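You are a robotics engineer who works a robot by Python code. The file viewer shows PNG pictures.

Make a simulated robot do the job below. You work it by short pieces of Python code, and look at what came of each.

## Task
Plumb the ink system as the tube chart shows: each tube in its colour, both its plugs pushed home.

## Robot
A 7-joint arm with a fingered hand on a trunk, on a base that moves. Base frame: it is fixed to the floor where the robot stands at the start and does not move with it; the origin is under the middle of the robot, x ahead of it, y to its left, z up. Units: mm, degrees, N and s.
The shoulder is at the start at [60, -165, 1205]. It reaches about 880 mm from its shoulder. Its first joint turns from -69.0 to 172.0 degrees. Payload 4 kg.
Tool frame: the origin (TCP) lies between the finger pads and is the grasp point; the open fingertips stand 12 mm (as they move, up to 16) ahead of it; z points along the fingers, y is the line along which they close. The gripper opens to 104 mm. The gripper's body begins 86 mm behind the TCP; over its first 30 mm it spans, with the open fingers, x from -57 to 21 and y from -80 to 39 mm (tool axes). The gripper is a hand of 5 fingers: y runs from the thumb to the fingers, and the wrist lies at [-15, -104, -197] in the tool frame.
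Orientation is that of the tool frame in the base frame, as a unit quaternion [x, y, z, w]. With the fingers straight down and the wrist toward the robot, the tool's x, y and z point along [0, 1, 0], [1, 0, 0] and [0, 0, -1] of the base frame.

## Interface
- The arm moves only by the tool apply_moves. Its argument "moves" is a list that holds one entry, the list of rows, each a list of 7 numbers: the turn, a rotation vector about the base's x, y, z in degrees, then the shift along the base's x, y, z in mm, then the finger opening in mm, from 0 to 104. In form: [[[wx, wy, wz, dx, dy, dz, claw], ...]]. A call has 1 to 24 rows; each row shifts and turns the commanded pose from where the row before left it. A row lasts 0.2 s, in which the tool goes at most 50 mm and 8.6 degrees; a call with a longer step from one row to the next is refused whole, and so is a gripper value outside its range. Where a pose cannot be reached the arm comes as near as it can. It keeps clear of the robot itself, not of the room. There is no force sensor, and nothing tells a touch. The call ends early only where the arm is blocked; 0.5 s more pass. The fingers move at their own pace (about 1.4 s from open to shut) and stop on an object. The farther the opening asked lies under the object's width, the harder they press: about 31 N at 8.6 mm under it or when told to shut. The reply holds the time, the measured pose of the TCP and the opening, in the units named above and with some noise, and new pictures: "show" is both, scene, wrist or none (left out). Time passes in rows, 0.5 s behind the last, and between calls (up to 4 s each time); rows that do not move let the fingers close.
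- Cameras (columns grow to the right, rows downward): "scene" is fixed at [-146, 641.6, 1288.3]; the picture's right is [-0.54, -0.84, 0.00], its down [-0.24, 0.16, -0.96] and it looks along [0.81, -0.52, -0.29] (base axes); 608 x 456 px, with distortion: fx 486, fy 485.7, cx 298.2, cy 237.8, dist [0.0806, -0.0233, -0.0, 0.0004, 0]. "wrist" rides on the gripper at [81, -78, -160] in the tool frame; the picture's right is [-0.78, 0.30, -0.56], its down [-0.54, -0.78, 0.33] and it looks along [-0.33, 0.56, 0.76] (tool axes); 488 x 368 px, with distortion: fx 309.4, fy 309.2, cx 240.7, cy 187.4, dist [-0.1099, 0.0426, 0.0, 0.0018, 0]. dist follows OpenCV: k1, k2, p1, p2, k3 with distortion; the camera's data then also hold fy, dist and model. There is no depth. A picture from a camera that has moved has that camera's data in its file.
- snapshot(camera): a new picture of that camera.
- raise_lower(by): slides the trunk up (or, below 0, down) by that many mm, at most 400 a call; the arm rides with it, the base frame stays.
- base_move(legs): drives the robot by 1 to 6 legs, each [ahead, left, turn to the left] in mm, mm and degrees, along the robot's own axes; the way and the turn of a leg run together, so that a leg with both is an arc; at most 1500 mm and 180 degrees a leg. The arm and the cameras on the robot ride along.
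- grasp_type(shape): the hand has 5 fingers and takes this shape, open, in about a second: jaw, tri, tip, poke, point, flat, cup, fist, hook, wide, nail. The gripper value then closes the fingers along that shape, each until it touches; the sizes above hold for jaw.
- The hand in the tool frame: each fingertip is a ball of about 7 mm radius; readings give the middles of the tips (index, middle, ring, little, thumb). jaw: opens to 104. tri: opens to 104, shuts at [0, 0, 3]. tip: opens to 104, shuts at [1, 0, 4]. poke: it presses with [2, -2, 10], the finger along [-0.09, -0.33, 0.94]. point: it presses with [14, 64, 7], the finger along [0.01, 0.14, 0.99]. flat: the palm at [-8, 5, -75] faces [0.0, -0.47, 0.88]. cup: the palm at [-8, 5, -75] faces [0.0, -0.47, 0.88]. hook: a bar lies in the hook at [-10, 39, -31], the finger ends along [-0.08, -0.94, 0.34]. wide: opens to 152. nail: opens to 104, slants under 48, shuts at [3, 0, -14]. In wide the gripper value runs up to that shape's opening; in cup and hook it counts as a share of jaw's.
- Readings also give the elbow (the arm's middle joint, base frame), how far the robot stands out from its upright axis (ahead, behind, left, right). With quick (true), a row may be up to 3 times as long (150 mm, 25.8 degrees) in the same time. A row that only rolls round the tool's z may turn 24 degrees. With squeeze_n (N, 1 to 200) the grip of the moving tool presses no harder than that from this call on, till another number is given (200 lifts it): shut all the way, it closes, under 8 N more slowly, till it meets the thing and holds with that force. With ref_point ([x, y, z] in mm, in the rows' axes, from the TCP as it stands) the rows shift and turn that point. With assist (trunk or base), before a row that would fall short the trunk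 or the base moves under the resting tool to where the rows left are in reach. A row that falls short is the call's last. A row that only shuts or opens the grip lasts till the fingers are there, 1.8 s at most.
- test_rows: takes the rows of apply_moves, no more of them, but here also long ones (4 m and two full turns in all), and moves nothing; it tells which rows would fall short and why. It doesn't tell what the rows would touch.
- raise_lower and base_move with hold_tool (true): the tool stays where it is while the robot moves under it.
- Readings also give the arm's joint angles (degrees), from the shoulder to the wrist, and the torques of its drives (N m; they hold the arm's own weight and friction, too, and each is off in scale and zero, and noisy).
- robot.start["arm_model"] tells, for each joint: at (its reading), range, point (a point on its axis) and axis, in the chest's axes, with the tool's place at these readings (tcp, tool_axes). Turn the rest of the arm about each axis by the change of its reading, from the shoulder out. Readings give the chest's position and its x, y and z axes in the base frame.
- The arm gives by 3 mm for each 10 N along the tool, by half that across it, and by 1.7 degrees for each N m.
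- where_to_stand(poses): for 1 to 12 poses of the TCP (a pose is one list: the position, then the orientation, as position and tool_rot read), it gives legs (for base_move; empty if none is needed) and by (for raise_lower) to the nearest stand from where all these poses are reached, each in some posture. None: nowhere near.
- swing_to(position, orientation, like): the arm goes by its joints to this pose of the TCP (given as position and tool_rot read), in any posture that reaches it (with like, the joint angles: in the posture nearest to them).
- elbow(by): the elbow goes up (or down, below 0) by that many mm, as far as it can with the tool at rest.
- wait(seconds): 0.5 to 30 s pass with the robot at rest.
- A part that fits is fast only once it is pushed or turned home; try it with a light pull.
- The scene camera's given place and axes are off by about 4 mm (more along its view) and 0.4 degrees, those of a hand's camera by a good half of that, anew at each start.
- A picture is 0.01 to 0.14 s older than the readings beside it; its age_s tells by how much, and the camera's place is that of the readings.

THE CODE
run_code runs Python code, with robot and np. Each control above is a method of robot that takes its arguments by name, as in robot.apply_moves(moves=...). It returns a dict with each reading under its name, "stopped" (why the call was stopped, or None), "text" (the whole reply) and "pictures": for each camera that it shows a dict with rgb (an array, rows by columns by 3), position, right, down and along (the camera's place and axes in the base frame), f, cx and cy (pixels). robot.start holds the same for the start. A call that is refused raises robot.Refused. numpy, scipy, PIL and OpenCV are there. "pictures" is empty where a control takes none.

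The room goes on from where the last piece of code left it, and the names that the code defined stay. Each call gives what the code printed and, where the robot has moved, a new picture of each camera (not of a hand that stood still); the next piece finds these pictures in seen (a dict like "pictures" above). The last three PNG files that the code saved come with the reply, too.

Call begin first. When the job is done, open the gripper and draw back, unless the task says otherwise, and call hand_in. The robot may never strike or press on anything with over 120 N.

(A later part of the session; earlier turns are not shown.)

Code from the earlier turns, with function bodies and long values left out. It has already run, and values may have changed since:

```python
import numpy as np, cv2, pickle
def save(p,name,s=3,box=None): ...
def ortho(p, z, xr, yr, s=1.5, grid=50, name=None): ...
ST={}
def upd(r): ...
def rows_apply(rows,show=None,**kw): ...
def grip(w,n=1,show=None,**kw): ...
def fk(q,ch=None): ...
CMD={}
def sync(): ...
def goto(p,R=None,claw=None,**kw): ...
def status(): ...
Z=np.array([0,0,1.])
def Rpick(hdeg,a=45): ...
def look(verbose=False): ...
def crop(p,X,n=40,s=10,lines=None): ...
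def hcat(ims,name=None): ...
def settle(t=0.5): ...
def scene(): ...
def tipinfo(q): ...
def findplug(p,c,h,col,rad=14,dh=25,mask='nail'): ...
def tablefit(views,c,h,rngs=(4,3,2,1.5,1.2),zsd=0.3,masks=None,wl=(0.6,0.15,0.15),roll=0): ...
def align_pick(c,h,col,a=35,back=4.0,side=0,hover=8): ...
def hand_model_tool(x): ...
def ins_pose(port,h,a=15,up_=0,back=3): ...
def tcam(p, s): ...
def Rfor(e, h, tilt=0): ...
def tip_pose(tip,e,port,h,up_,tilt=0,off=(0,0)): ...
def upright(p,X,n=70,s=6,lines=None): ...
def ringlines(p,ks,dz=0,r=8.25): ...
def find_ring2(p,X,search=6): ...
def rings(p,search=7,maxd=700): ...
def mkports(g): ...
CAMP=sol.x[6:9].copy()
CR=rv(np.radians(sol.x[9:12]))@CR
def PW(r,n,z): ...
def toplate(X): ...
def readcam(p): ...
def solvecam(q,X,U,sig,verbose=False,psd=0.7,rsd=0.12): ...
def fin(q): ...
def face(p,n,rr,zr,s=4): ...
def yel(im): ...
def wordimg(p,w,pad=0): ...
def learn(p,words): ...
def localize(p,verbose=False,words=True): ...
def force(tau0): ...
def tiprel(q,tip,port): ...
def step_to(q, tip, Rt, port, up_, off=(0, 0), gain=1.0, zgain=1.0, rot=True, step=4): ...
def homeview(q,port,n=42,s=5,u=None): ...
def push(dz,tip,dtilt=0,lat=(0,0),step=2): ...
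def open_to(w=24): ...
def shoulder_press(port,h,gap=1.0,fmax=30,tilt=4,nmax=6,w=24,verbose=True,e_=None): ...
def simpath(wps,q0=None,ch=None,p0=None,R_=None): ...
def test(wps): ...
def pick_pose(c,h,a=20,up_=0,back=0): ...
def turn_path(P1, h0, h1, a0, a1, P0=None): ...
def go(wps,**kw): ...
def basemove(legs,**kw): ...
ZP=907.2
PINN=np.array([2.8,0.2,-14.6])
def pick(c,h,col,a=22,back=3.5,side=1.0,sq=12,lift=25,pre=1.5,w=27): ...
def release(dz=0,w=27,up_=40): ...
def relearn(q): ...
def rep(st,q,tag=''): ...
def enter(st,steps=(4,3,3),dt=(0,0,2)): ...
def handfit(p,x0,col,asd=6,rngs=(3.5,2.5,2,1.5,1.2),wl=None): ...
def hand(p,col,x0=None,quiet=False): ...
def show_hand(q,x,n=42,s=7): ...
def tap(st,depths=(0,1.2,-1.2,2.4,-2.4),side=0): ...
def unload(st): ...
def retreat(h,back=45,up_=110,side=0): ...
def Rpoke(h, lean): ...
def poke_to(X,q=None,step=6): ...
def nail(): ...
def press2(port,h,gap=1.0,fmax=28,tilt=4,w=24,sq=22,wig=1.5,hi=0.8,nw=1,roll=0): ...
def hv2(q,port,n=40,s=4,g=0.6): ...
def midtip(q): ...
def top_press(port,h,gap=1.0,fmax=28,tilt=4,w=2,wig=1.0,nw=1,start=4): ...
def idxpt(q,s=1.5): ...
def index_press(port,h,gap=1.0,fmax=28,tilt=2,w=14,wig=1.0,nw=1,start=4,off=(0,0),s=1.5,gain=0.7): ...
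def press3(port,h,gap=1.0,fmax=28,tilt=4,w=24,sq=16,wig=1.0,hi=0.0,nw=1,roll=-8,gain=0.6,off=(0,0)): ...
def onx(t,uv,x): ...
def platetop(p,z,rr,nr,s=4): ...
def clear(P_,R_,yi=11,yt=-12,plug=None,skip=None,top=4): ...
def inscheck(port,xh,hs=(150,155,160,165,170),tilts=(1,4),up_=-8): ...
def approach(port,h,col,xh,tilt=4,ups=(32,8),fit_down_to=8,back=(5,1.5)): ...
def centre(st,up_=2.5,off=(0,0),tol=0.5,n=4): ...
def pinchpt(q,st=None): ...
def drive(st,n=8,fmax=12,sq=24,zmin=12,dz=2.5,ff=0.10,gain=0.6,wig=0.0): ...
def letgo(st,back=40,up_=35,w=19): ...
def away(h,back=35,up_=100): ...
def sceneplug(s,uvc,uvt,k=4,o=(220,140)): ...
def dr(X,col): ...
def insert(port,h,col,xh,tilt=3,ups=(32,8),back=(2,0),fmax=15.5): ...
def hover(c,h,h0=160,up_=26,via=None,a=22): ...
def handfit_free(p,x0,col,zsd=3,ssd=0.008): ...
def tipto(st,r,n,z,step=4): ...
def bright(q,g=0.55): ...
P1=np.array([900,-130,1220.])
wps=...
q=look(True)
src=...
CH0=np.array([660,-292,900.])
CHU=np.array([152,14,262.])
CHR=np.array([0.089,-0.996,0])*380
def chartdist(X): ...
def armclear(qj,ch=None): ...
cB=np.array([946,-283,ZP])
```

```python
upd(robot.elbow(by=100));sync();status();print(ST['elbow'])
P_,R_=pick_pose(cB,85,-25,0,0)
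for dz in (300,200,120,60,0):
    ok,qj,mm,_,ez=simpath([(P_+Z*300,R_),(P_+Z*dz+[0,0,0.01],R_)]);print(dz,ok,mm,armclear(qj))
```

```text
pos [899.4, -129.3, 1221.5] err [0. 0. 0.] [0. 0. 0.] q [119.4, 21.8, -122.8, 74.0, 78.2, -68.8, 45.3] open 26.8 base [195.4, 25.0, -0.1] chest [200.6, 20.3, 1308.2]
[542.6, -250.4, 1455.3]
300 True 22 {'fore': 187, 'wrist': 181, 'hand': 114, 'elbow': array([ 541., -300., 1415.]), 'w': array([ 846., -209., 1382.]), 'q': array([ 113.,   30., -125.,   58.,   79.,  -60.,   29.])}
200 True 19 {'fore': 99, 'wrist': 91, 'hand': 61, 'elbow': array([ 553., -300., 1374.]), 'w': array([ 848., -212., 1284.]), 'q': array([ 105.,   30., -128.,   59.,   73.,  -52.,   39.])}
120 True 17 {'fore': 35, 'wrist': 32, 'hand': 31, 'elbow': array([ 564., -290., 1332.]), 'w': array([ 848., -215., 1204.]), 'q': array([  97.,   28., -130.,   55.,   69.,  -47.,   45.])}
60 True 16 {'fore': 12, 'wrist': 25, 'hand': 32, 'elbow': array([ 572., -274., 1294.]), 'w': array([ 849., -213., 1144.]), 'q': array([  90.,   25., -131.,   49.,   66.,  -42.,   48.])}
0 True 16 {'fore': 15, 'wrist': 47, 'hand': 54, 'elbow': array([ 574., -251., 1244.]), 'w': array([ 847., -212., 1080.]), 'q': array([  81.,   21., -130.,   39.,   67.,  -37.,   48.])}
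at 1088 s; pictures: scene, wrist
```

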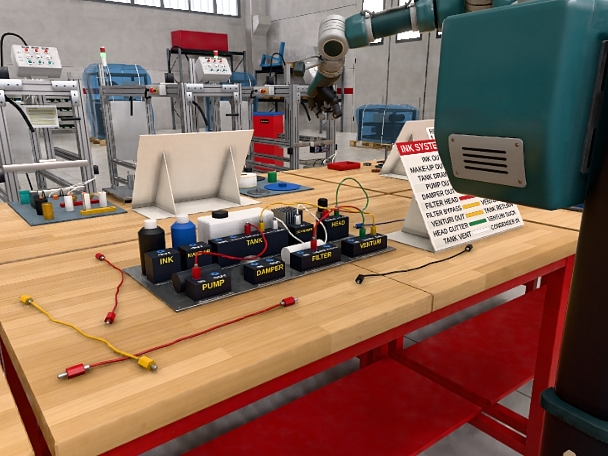

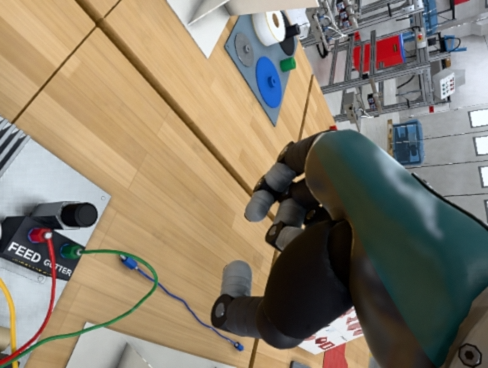

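```python
P_,R_=pick_pose(cB,85,-25,0,3.5)
for dz,dy in ((280,40),(200,40),(140,40),(95,35),(60,22)):
    tgt=P_+Z*dz+[0,dy,0]
    ok,qj,mm,_,ez=simpath([(tgt,R_)]);pre=armclear(qj)
    if not ok or pre['fore']<12: print('halt',dz,ok,pre);break
    go([(tgt,R_)],step=20);now=armclear(ST['joint angles']);print(dz,now,ST['elbow'])
    if now['fore']<60 and now['q'][2]>-122: upd(robot.elbow(by=40));print('  elbow',armclear(ST['joint angles']))
settle(0.5);q=look(True);save(q,'w.png',2);status()
s=scene(); save(s,'s.png',5,(260,100,460,290))
```

```text
280 {'fore': 176, 'wrist': 171, 'hand': 102, 'elbow': array([ 548., -293., 1403.]), 'w': array([ 843., -176., 1358.]), 'q': array([ 111.,   29., -123.,   61.,   74.,  -62.,   36.])} [548.0, -289.5, 1404.8]
200 {'fore': 111, 'wrist': 108, 'hand': 72, 'elbow': array([ 559., -292., 1361.]), 'w': array([ 845., -175., 1279.]), 'q': array([ 102.,   29., -121.,   61.,   67.,  -58.,   42.])} [555.4, -288.9, 1362.8]
140 {'fore': 70, 'wrist': 72, 'hand': 60, 'elbow': array([ 566., -286., 1328.]), 'w': array([ 847., -175., 1220.]), 'q': array([  96.,   28., -121.,   58.,   63.,  -54.,   45.])} [565.2, -284.3, 1331.2]
95 {'fore': 45, 'wrist': 53, 'hand': 56, 'elbow': array([ 570., -278., 1303.]), 'w': array([ 847., -180., 1174.]), 'q': array([  92.,   26., -123.,   54.,   61.,  -50.,   48.])} [566.0, -279.4, 1305.3]
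60 {'fore': 28, 'wrist': 43, 'hand': 50, 'elbow': array([ 570., -275., 1279.]), 'w': array([ 846., -193., 1139.]), 'q': array([  87.,   26., -123.,   50.,   60.,  -47.,   48.])} [567.7, -271.2, 1278.2]
pos [948.1, -274.0, 952.6] err [ 3.36 -0.86 -2.55] [-0.52 -0.08  0.04] q [87.2, 25.6, -122.6, 50.4, 59.8, -46.8, 47.8] open 26.8 base [195.4, 25.0, -0.1] chest [200.2, 20.8, 1305.7]
at 1095 s; pictures: scene, wrist, w.png, s.png
```

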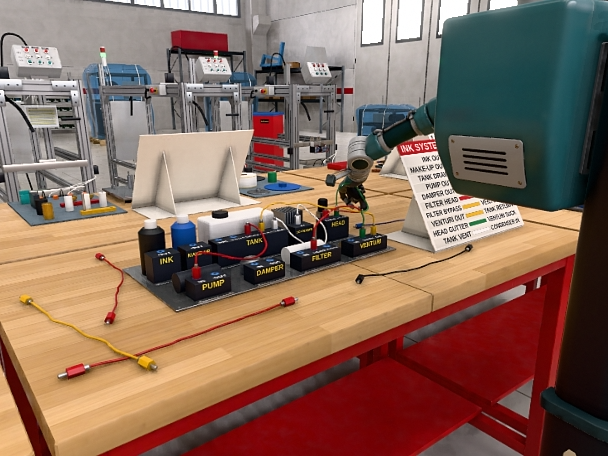

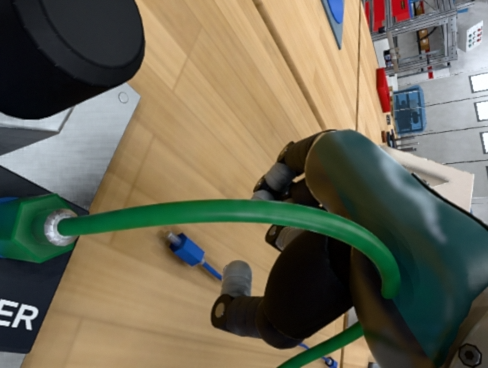

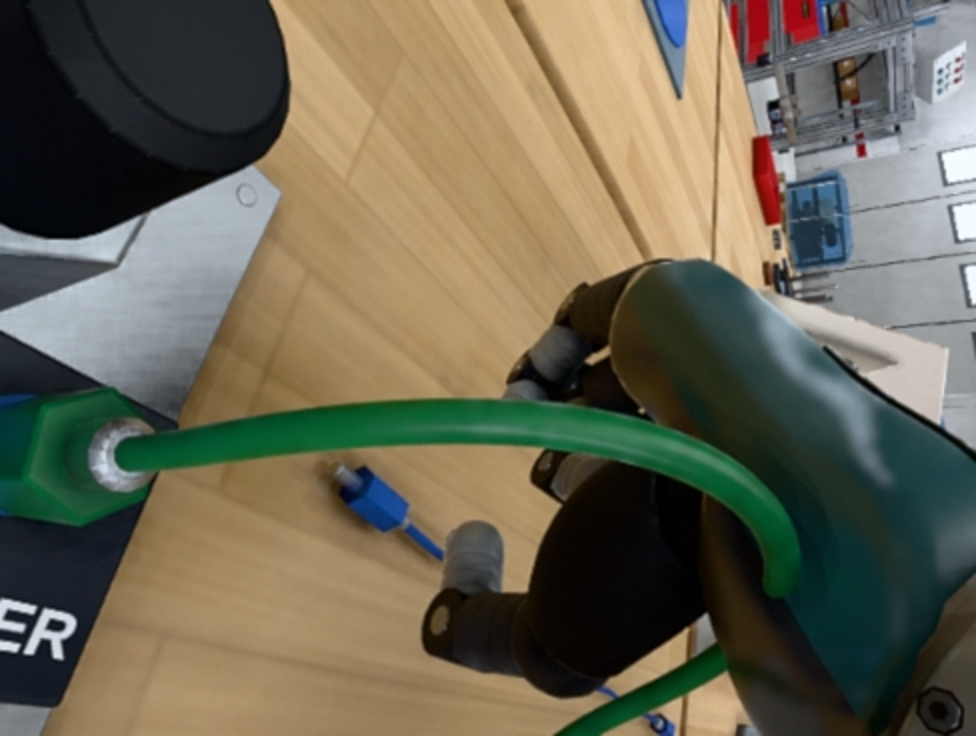

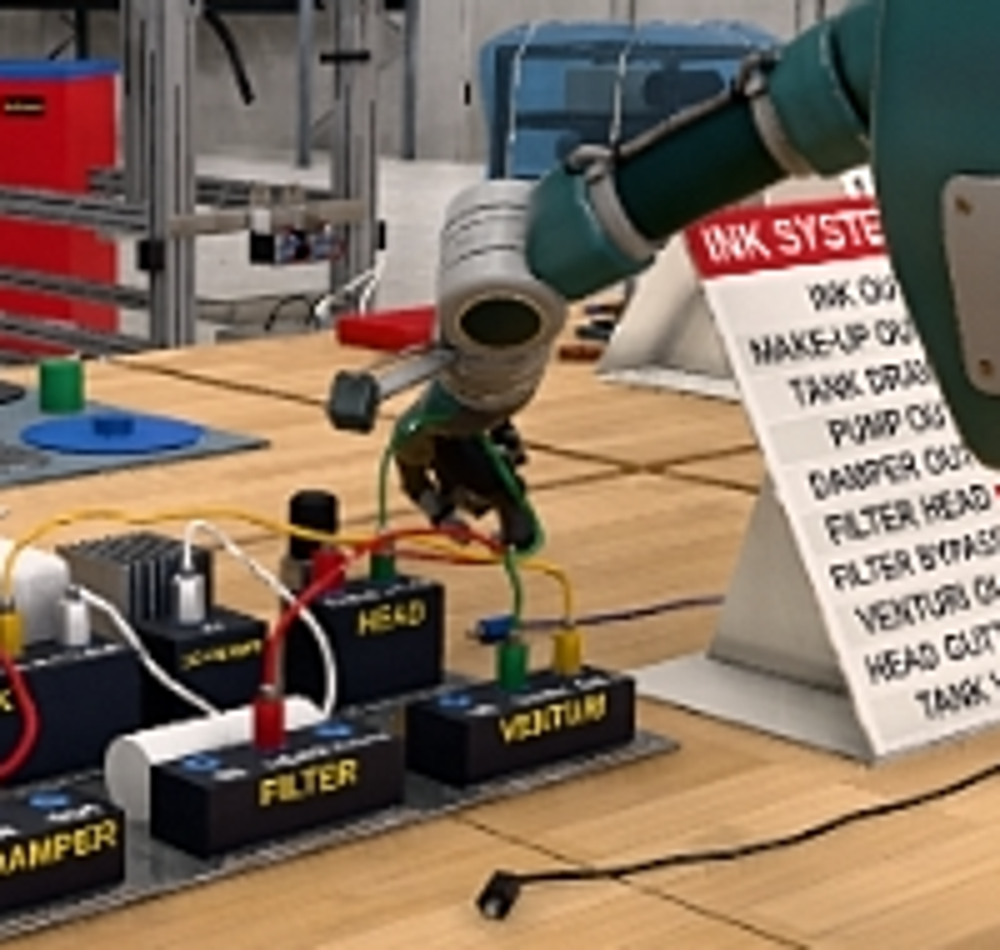

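```python
c,h,info=findplug(q,cB,87,'blue',rad=12,dh=15);info['im'].save('h.png')
P_,R_=pick_pose(c,h,-25,22,3.5);off=CMD['p']-q['TP']
ok,qj,mm,_,ez=simpath([(P_+off,R_)]);print(ok,armclear(qj))
go([(P_+off,R_)],step=12);settle(0.5);q=look();print(armclear(ST['joint angles']),'cam',toplate(q['position']));save(q,'w.png',2)
c,h,info=findplug(q,c,h,'blue',rad=8,dh=10)
```

```text
plug [ 946.06 -283.24  907.2    86.44   -0.      1.83] coarse [ 945.81 -284.3 ] 84 score 0.54 n 79 med 0.08 rings 0
True {'fore': 6, 'wrist': 31, 'hand': 38, 'elbow': array([ 566., -277., 1256.]), 'w': array([ 842., -218., 1103.]), 'q': array([  83.,   26., -123.,   46.,   60.,  -41.,   46.])}
{'fore': 8, 'wrist': 32, 'hand': 39, 'elbow': array([ 568., -278., 1258.]), 'w': array([ 841., -216., 1102.]), 'q': array([  84.,   26., -125.,   47.,   60.,  -41.,   48.])} cam [ 486.05  114.59 1024.62]
 plug [ 946.13 -284.31  904.79   85.88    0.01    1.43] coarse [ 944.99 -283.83] 88.44323078051085 score 0.54 n 119 med 0.08 rings 0
at 1097 s; pictures: scene, wrist, h.png, w.png
```

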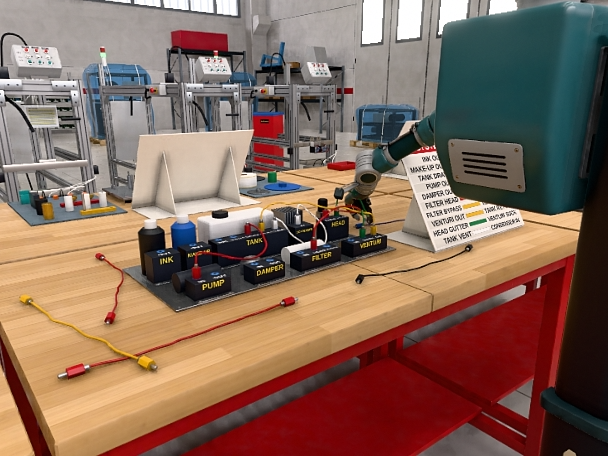

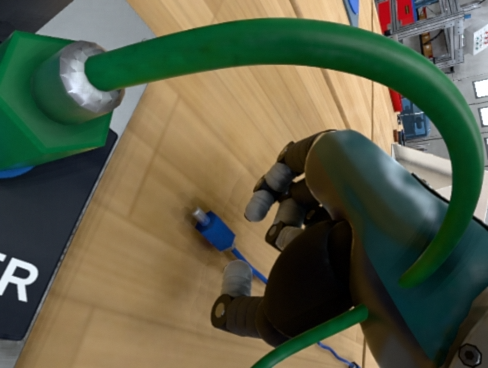

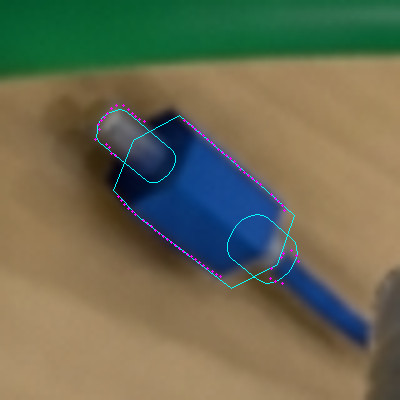

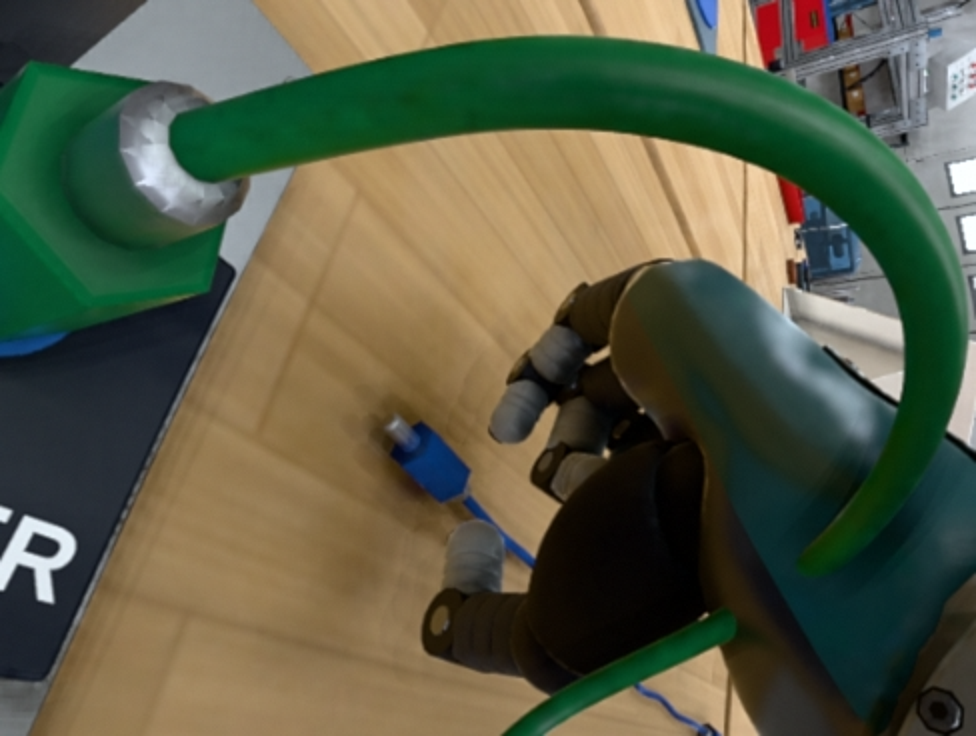

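```python
c,h,TPt,base,Rc,ims=align_pick(c,h,'blue',-25,2.5,1.0)
print(armclear(ST['joint angles']))
tau0=np.array(ST['joint torques'])
goto(base-Z*1.5,Rc,step=4);p0=look();d=TPt-p0['TP'];F=force(tau0);print(' down: e',d,'F',F,armclear(ST['joint angles']))
if F[2]<2.0 and d[2]<-0.3 or F[2]<0.5:
    goto(CMD['p']-Z*1.5,step=4);p0=look();d=TPt-p0['TP'];F=force(tau0);print(' down: e',d,'F',F)
ims.append(crop(p0,(245,240),40,5)[0])
rows_apply([[0]*6+[x] for x in (20,14,8,0,0,0,0)],squeeze_n=12);p1=look();print(' shut:',tipinfo(p1))
goto(CMD['p']+Z*25+[0,14,0],step=5);q=look();print(' lifted:',tipinfo(q),armclear(ST['joint angles']))
ims.append(crop(q,(245,240),40,5)[0]);hcat(ims,'pick.png')
```

```text
plug [ 944.67 -281.73  907.18   88.82    3.98   -0.44] coarse [ 945.12 -283.72] 88.88387017843786 score 0.54 n 117 med 0.06 rings 0
 plug [ 948.27 -285.09  906.11   85.79   -0.01   -0.67] coarse [ 948.23 -285.55] 92.81953831722089 score 0.45 n 118 med 0.09 rings 0
{'fore': 5, 'wrist': 34, 'hand': 41, 'elbow': array([ 565., -275., 1245.]), 'w': array([ 841., -220., 1090.]), 'q': array([  80.,   26., -121.,   44.,   58.,  -39.,   44.])}
 down: e [-1.76  0.78  0.15] F [-2.66  0.36  7.5 ] {'fore': 8, 'wrist': 42, 'hand': 49, 'elbow': array([ 566., -257., 1230.]), 'w': array([ 848., -219., 1082.]), 'q': array([  78.,   22., -119.,   36.,   61.,  -39.,   42.])}
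 shut: open 13.5 idx [  3.1  12.6 -14.6] thb [  2.  -11.9 -17.7] dist 24.7
 lifted: open 10.7 idx [  3.4  12.7 -14. ] thb [  1.8 -13.  -15.1] dist 25.8 {'fore': 18, 'wrist': 44, 'hand': 51, 'elbow': array([ 569., -267., 1250.]), 'w': array([ 847., -204., 1105.]), 'q': array([  81.,   24., -119.,   44.,   59.,  -43.,   45.])}
at 1104 s; pictures: scene, wrist, pick.png
```

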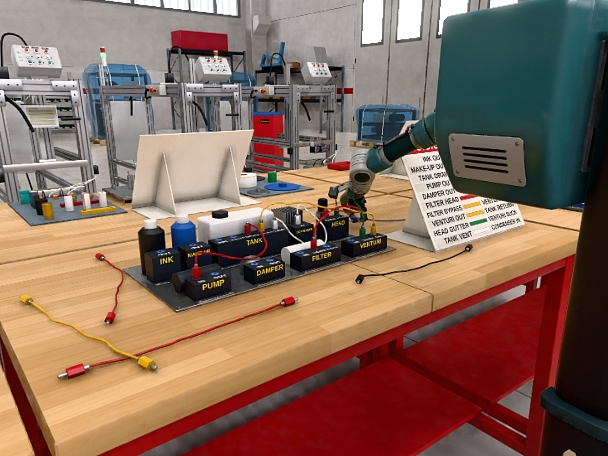

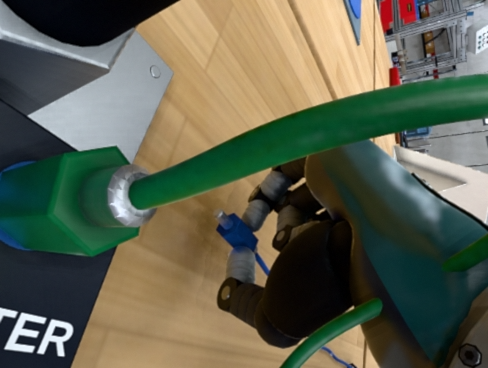

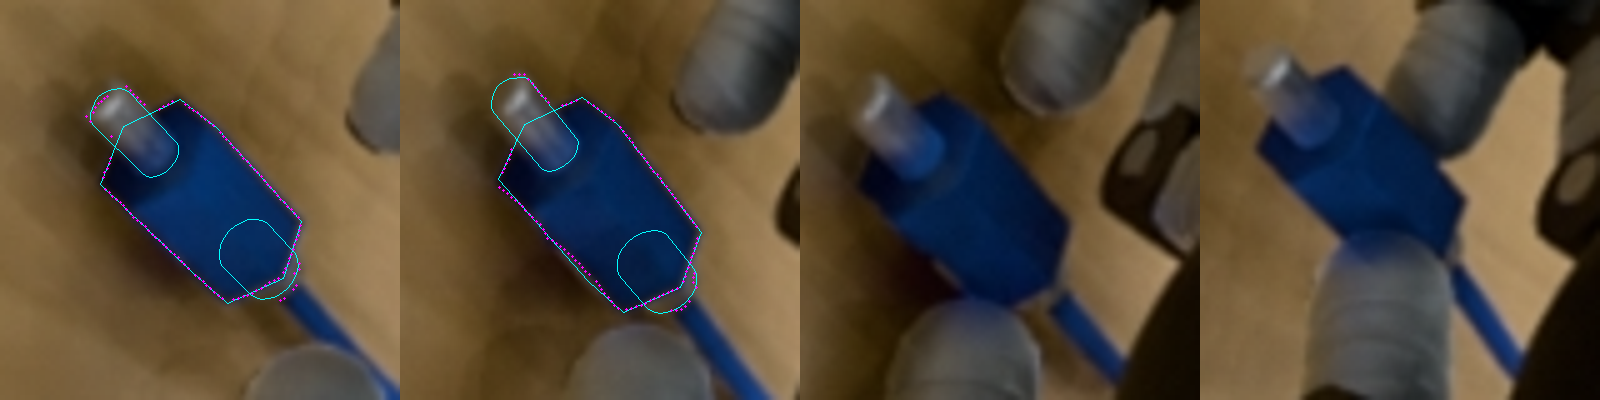

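```python
grip(0,2,squeeze_n=18)
P_,R_=pick_pose(c,h,-25,0,2.5);R_=CMD['R']
for dz,dy in ((60,24),(100,36),(150,40),(200,40)):
    go([(P_+Z*dz+[0,dy,0],R_)],step=14);print(dz,armclear(ST['joint angles'])['fore'],ST['opening'])
settle(0.5);q=look();save(q,'w.png',2)
s=scene(); save(s,'s.png',5,(260,70,460,290))
```

```text
60 26 10.6
100 44 10.6
150 72 10.6
200 107 10.6
at 1109 s; pictures: scene, wrist, w.png, s.png
```

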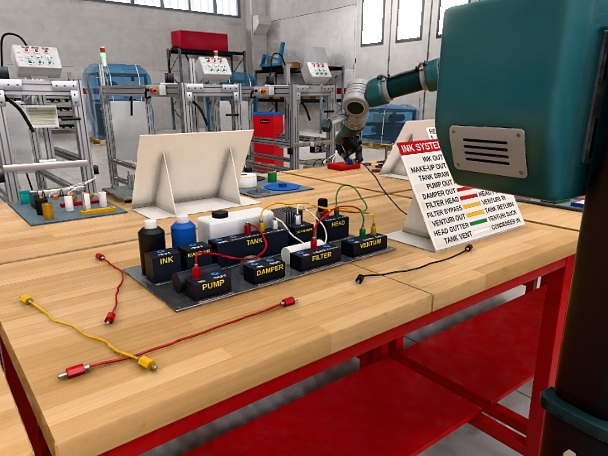

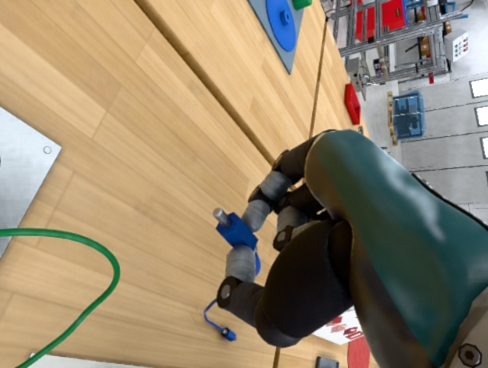

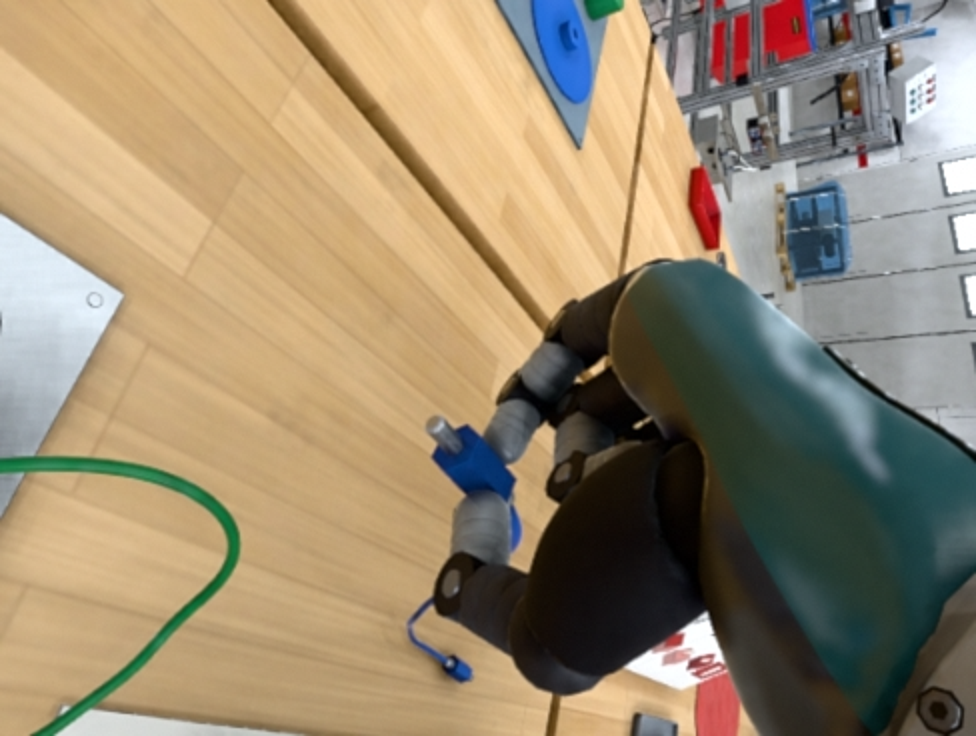

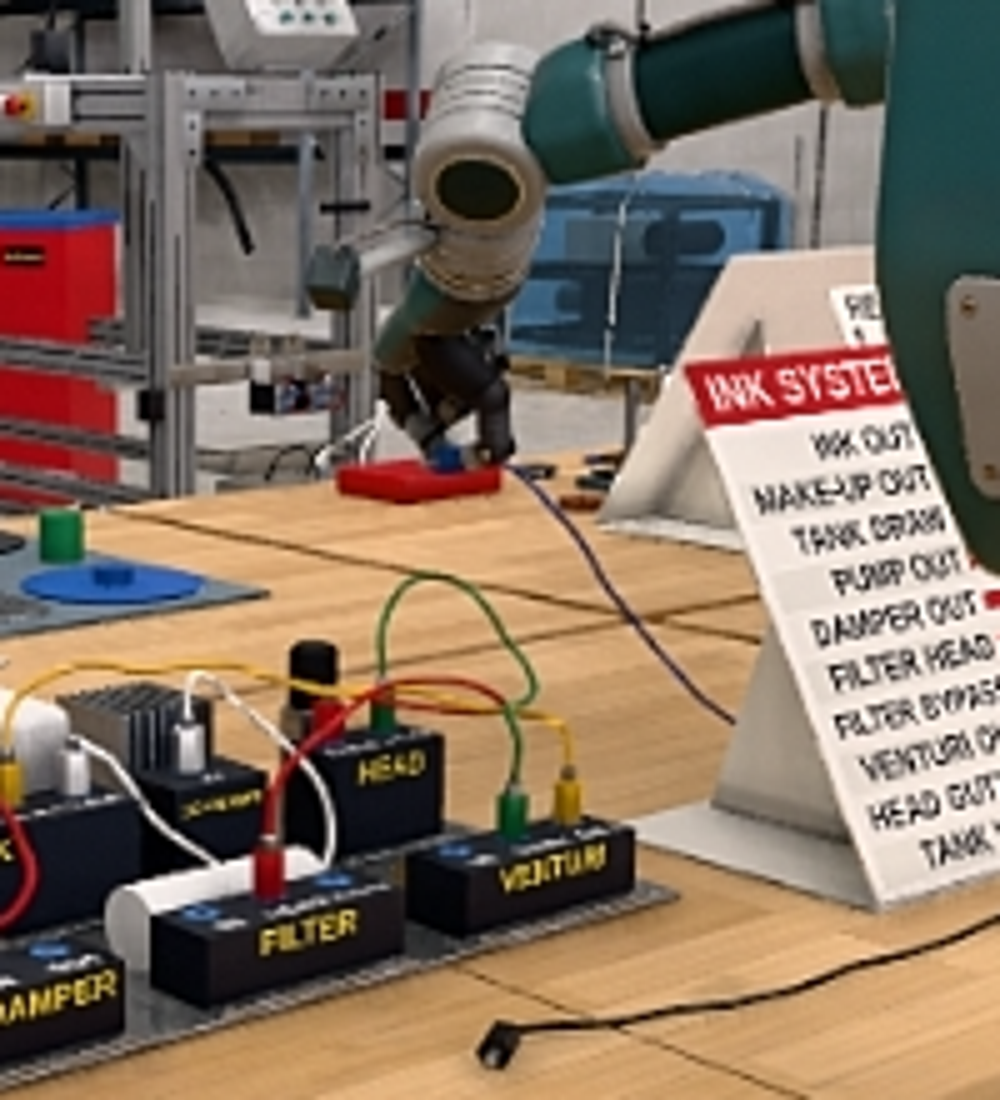

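```python
pp=lambda x,y,z,hh,a:(np.array([x,y,z],float)-Rpick(hh,a)@PINN,Rpick(hh,a))
wps=[pp(945,-250,1200,87,-42),pp(942,-262,1290,87,-58),pp(940,-262,1330,87,-62)]
print(simpath(wps));go(wps,step=14,astep=4);settle(1.0);print(ST['opening'])
s=scene(); save(s,'s0.png',3,(240,20,500,290))
upd(robot.raise_lower(by=150));sync();status();settle(1.0)
s=scene(); save(s,'s.png',3,(240,0,500,290));q=look();crop(q,(245,240),40,5)[0].save('h.png')
```

```text
(True, array([ 116.,   20., -123.,   57.,   55.,  -80.,   19.]), 24, 'elbow z', 1367)
10.5
pos [939.4, -276.7, 1427.2] err [0. 0. 0.] [0. 0. 0.] q [117.0, 19.8, -123.7, 58.2, 54.9, -80.3, 19.4] open 10.5 base [195.4, 25.0, -0.1] chest [200.0, 19.2, 1412.6]
at 1118 s; pictures: scene, wrist, s0.png, s.png, h.png
```

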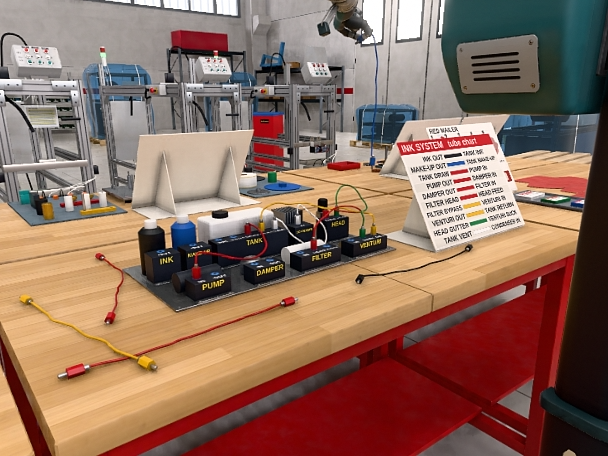

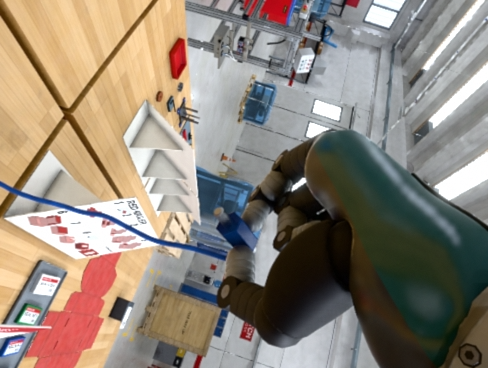

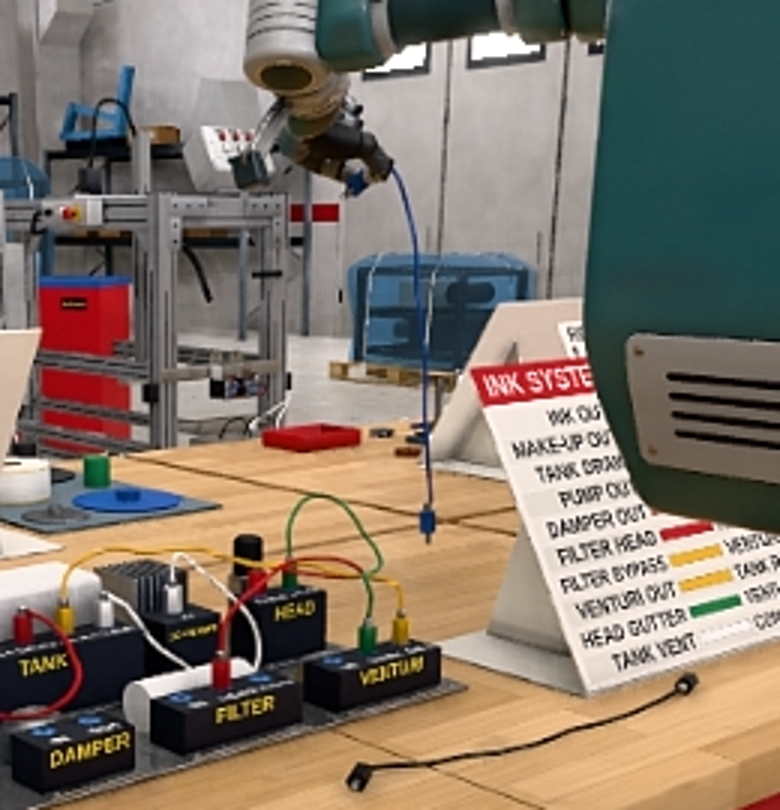

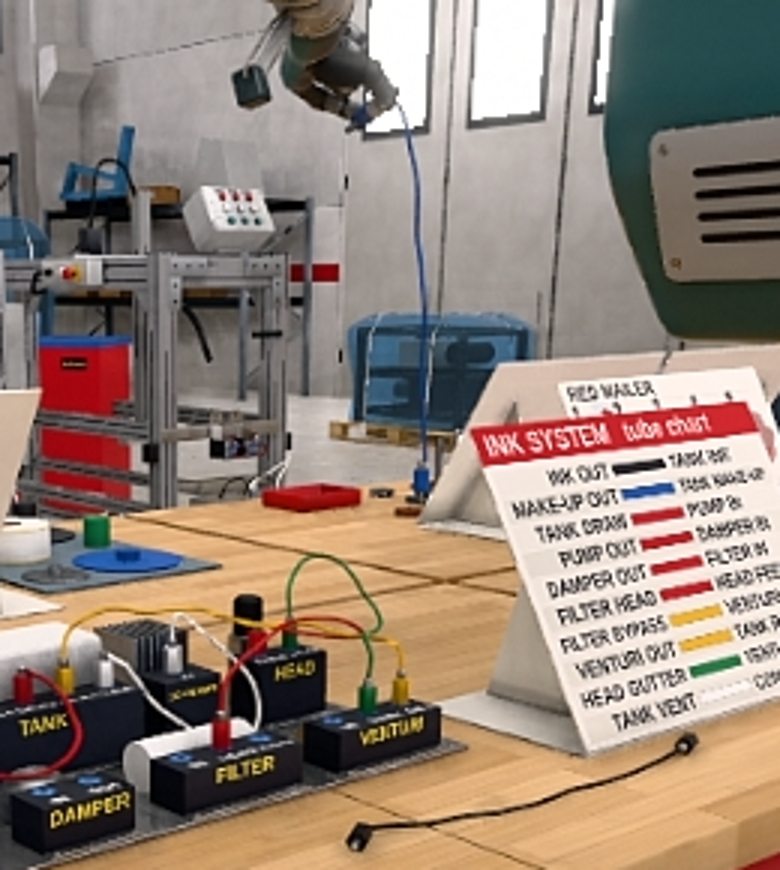

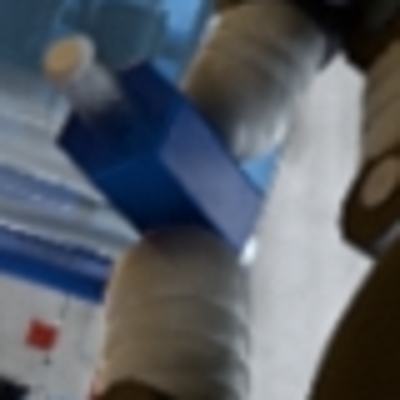

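```python
R_=CMD['R']
wps=[(CMD['p']+Z*50,R_),(np.array([920,-60,1480.]),R_),(np.array([700,-10,1470.]),R_)]
print(simpath(wps));go(wps,step=16);settle(1.0);print(ST['opening'])
basemove([[-45,180,0]]);settle(1.0)
s=scene(); save(s,'s.png',2);print(ST['elbow'])
```

```text
(True, array([ 138.,   -0., -116.,   91.,   84., -112.,   49.]), 3, 'elbow z', 1543)
9.7
pos [654.4, 172.7, 1468.9] err [0. 0. 0.] [0. 0. 0.] q [139.7, -0.8, -117.4, 92.3, 86.0, -110.3, 50.2] open 9.9 base [149.1, 206.9, -0.6] chest [154.3, 207.5, 1414.9]
[438.5, 63.7, 1669.2]
at 1133 s; pictures: scene, wrist, s.png
```

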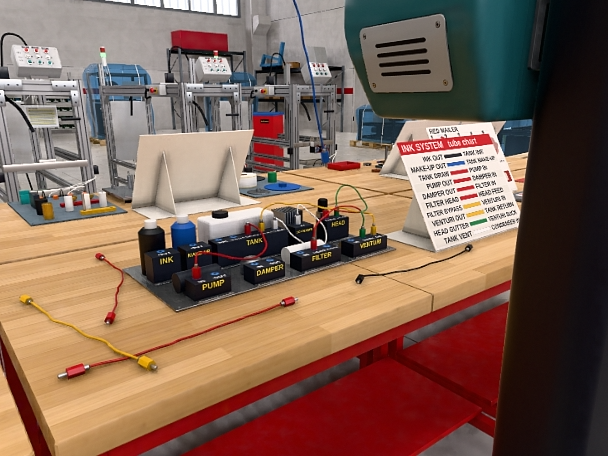

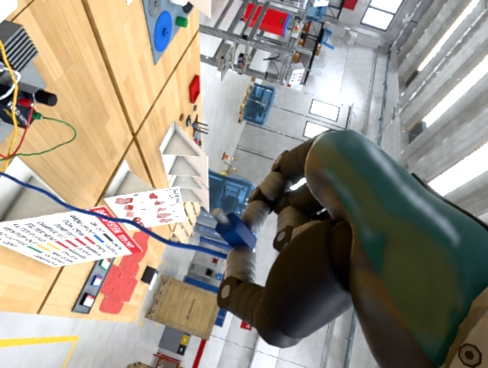

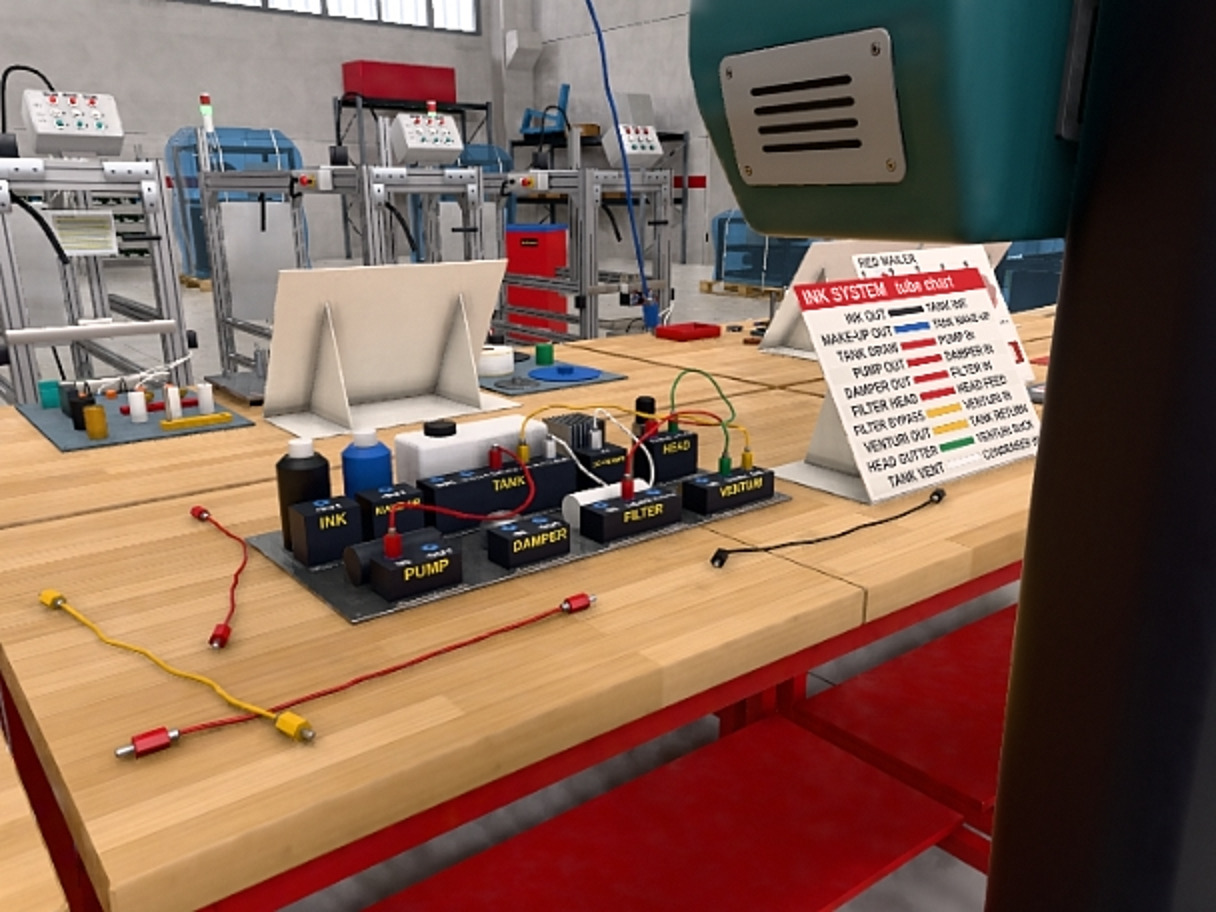

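```python
upd(robot.raise_lower(by=-60));sync()
wps=[pp(615,195,1330,87,-55),pp(615,190,1270,87,-50)]
print(simpath(wps));go(wps,step=14,astep=4);settle(2.0)
s=scene(); save(s,'s0.png',2)
wps=[pp(615,200,1235,87,-45),pp(618,240,1180,87,-40),pp(620,310,1090,87,-32),pp(622,365,1000,87,-27)]
print(simpath(wps));go(wps,step=14,astep=4);settle(0.5)
s=scene(); save(s,'s.png',2);status()
```

```text
(True, array([ 129.,    1., -118.,  109.,   86., -103.,   79.]), 5, 'elbow z', 1564)
(True, array([  92.,  -20., -126.,   79.,   67.,  -87.,  100.]), 3, 'elbow z', 1352)
pos [622.0, 355.1, 988.2] err [ 0.68 -0.8  -0.06] [-0.25 -0.12  0.03] q [65.8, -10.4, -97.9, 79.1, 30.0, -109.0, 82.0] open 10.0 base [149.1, 207.1, -0.6] chest [155.5, 209.1, 1357.4]
at 1152 s; pictures: scene, wrist, s0.png, s.png
```

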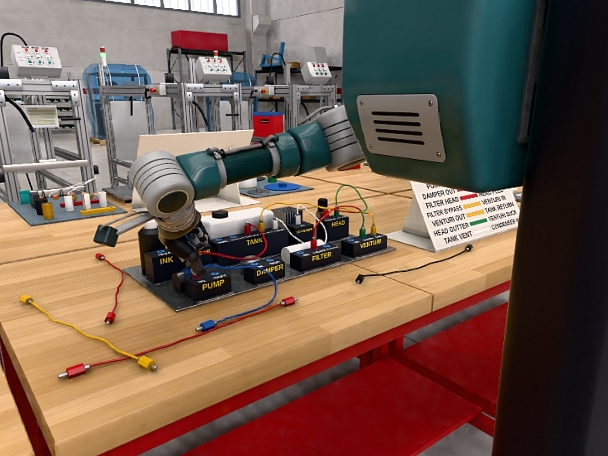

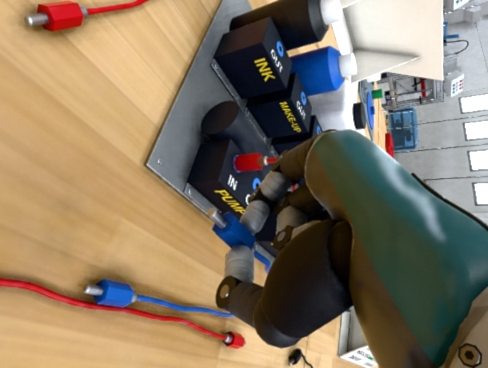

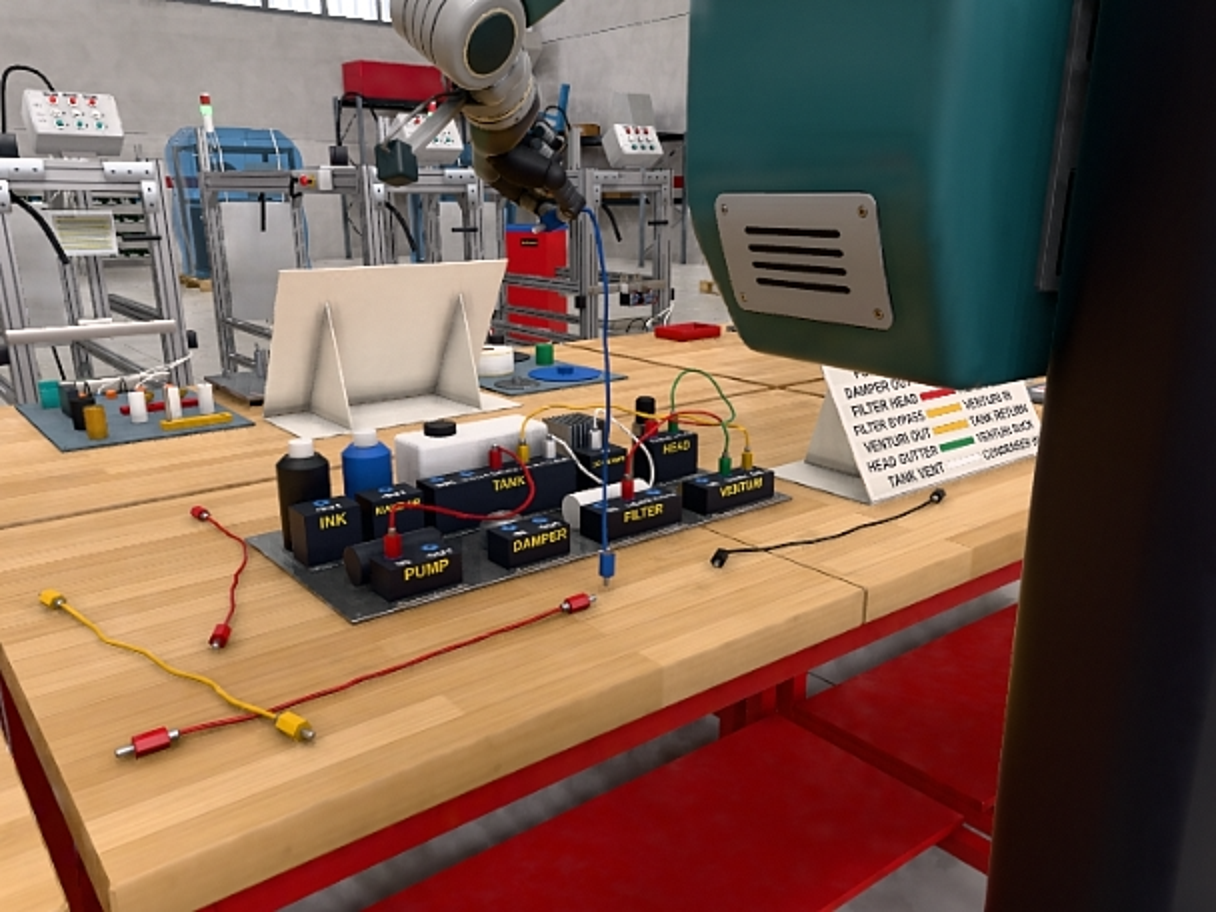

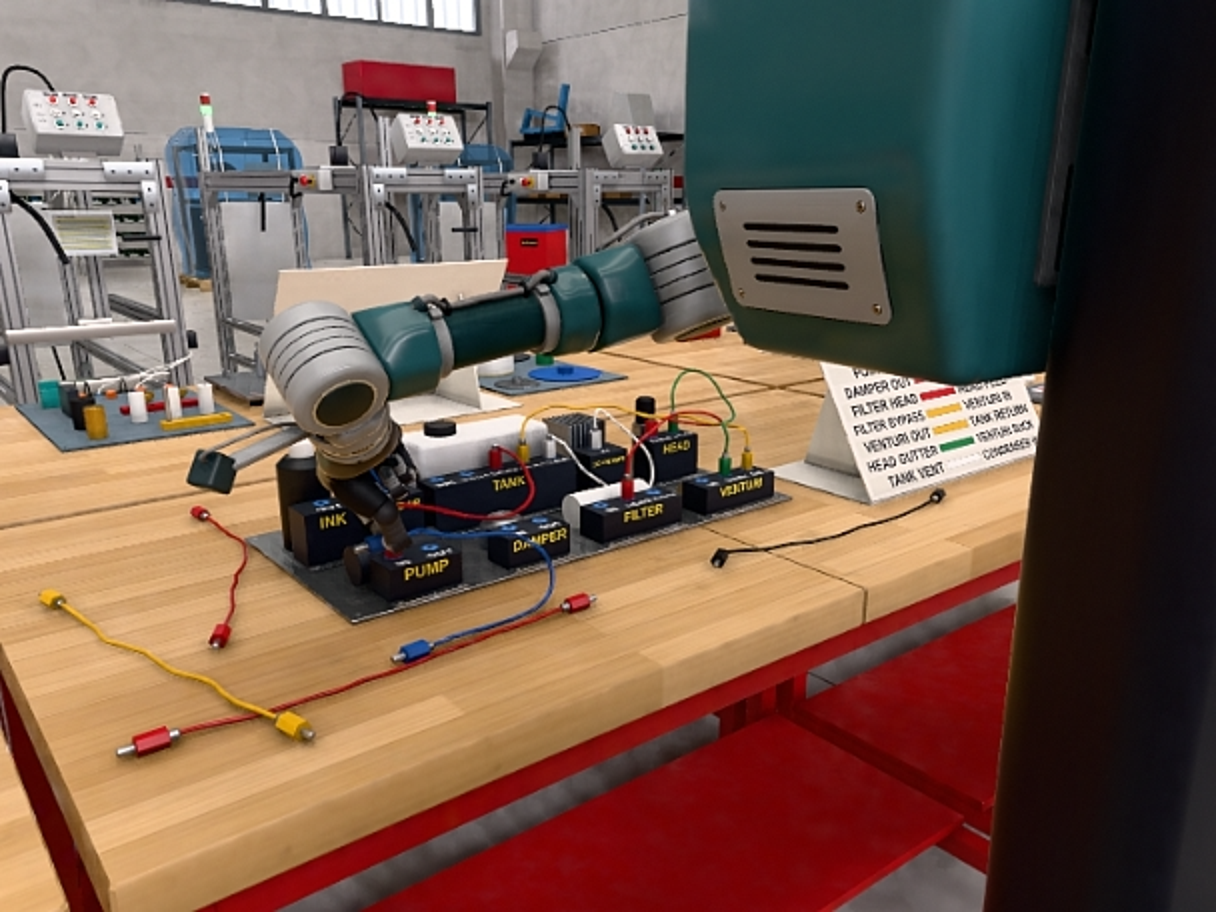

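```python
cP=np.array([632,415,ZP]);Ph,Rh=pick_pose(cP,87,-24,3,2.5)
wps=[(Ph+Z*40,Rh)];print(simpath(wps),test(wps));go(wps,step=14);settle(0.5);q=look()
goto(CMD['p']+Ph-q['TP'],step=8);q=look();print(Ph-q['TP'])
release(0,27,30)
Ph,Rh=pick_pose(cP,87,22,24,3.5);go([(Ph+Z*10,Rh),(Ph,Rh)],step=15,astep=6);settle(0.5);q=look(True);save(q,'w.png',2);status()
c,h,info=findplug(q,cP,87,'blue',rad=18,dh=35)
```

```text
(True, array([  61.,  -18., -100.,   63.,   27.,  -98.,   82.]), 5, 'elbow z', 1201) every row is in reach
[-0.21  0.17  0.03]
rings ['ink_out', 'mu_out', 'p_out'] words {'INK': 2, 'MAKEUP': 3} corr [-0.42  0.17 -0.17 -0.11  0.08 -0.01] res 0.14 sd [0.23 0.27 0.32]
pos [634.1, 413.2, 914.6] err [ 2.33 -1.18 -2.01] [ 0.01 -0.27  0.14] q [43.4, 6.6, -82.6, 88.7, 6.7, -67.0, 96.9] open 27.5 base [149.1, 207.1, -0.6] chest [156.2, 208.9, 1356.1]
 plug [633.99 415.47 907.2  133.57  -0.01   0.06] coarse [635.22 415.9 ] 120 score 0.17 n 47 med 0.27 rings 3
at 1162 s; pictures: scene, wrist, w.png
```

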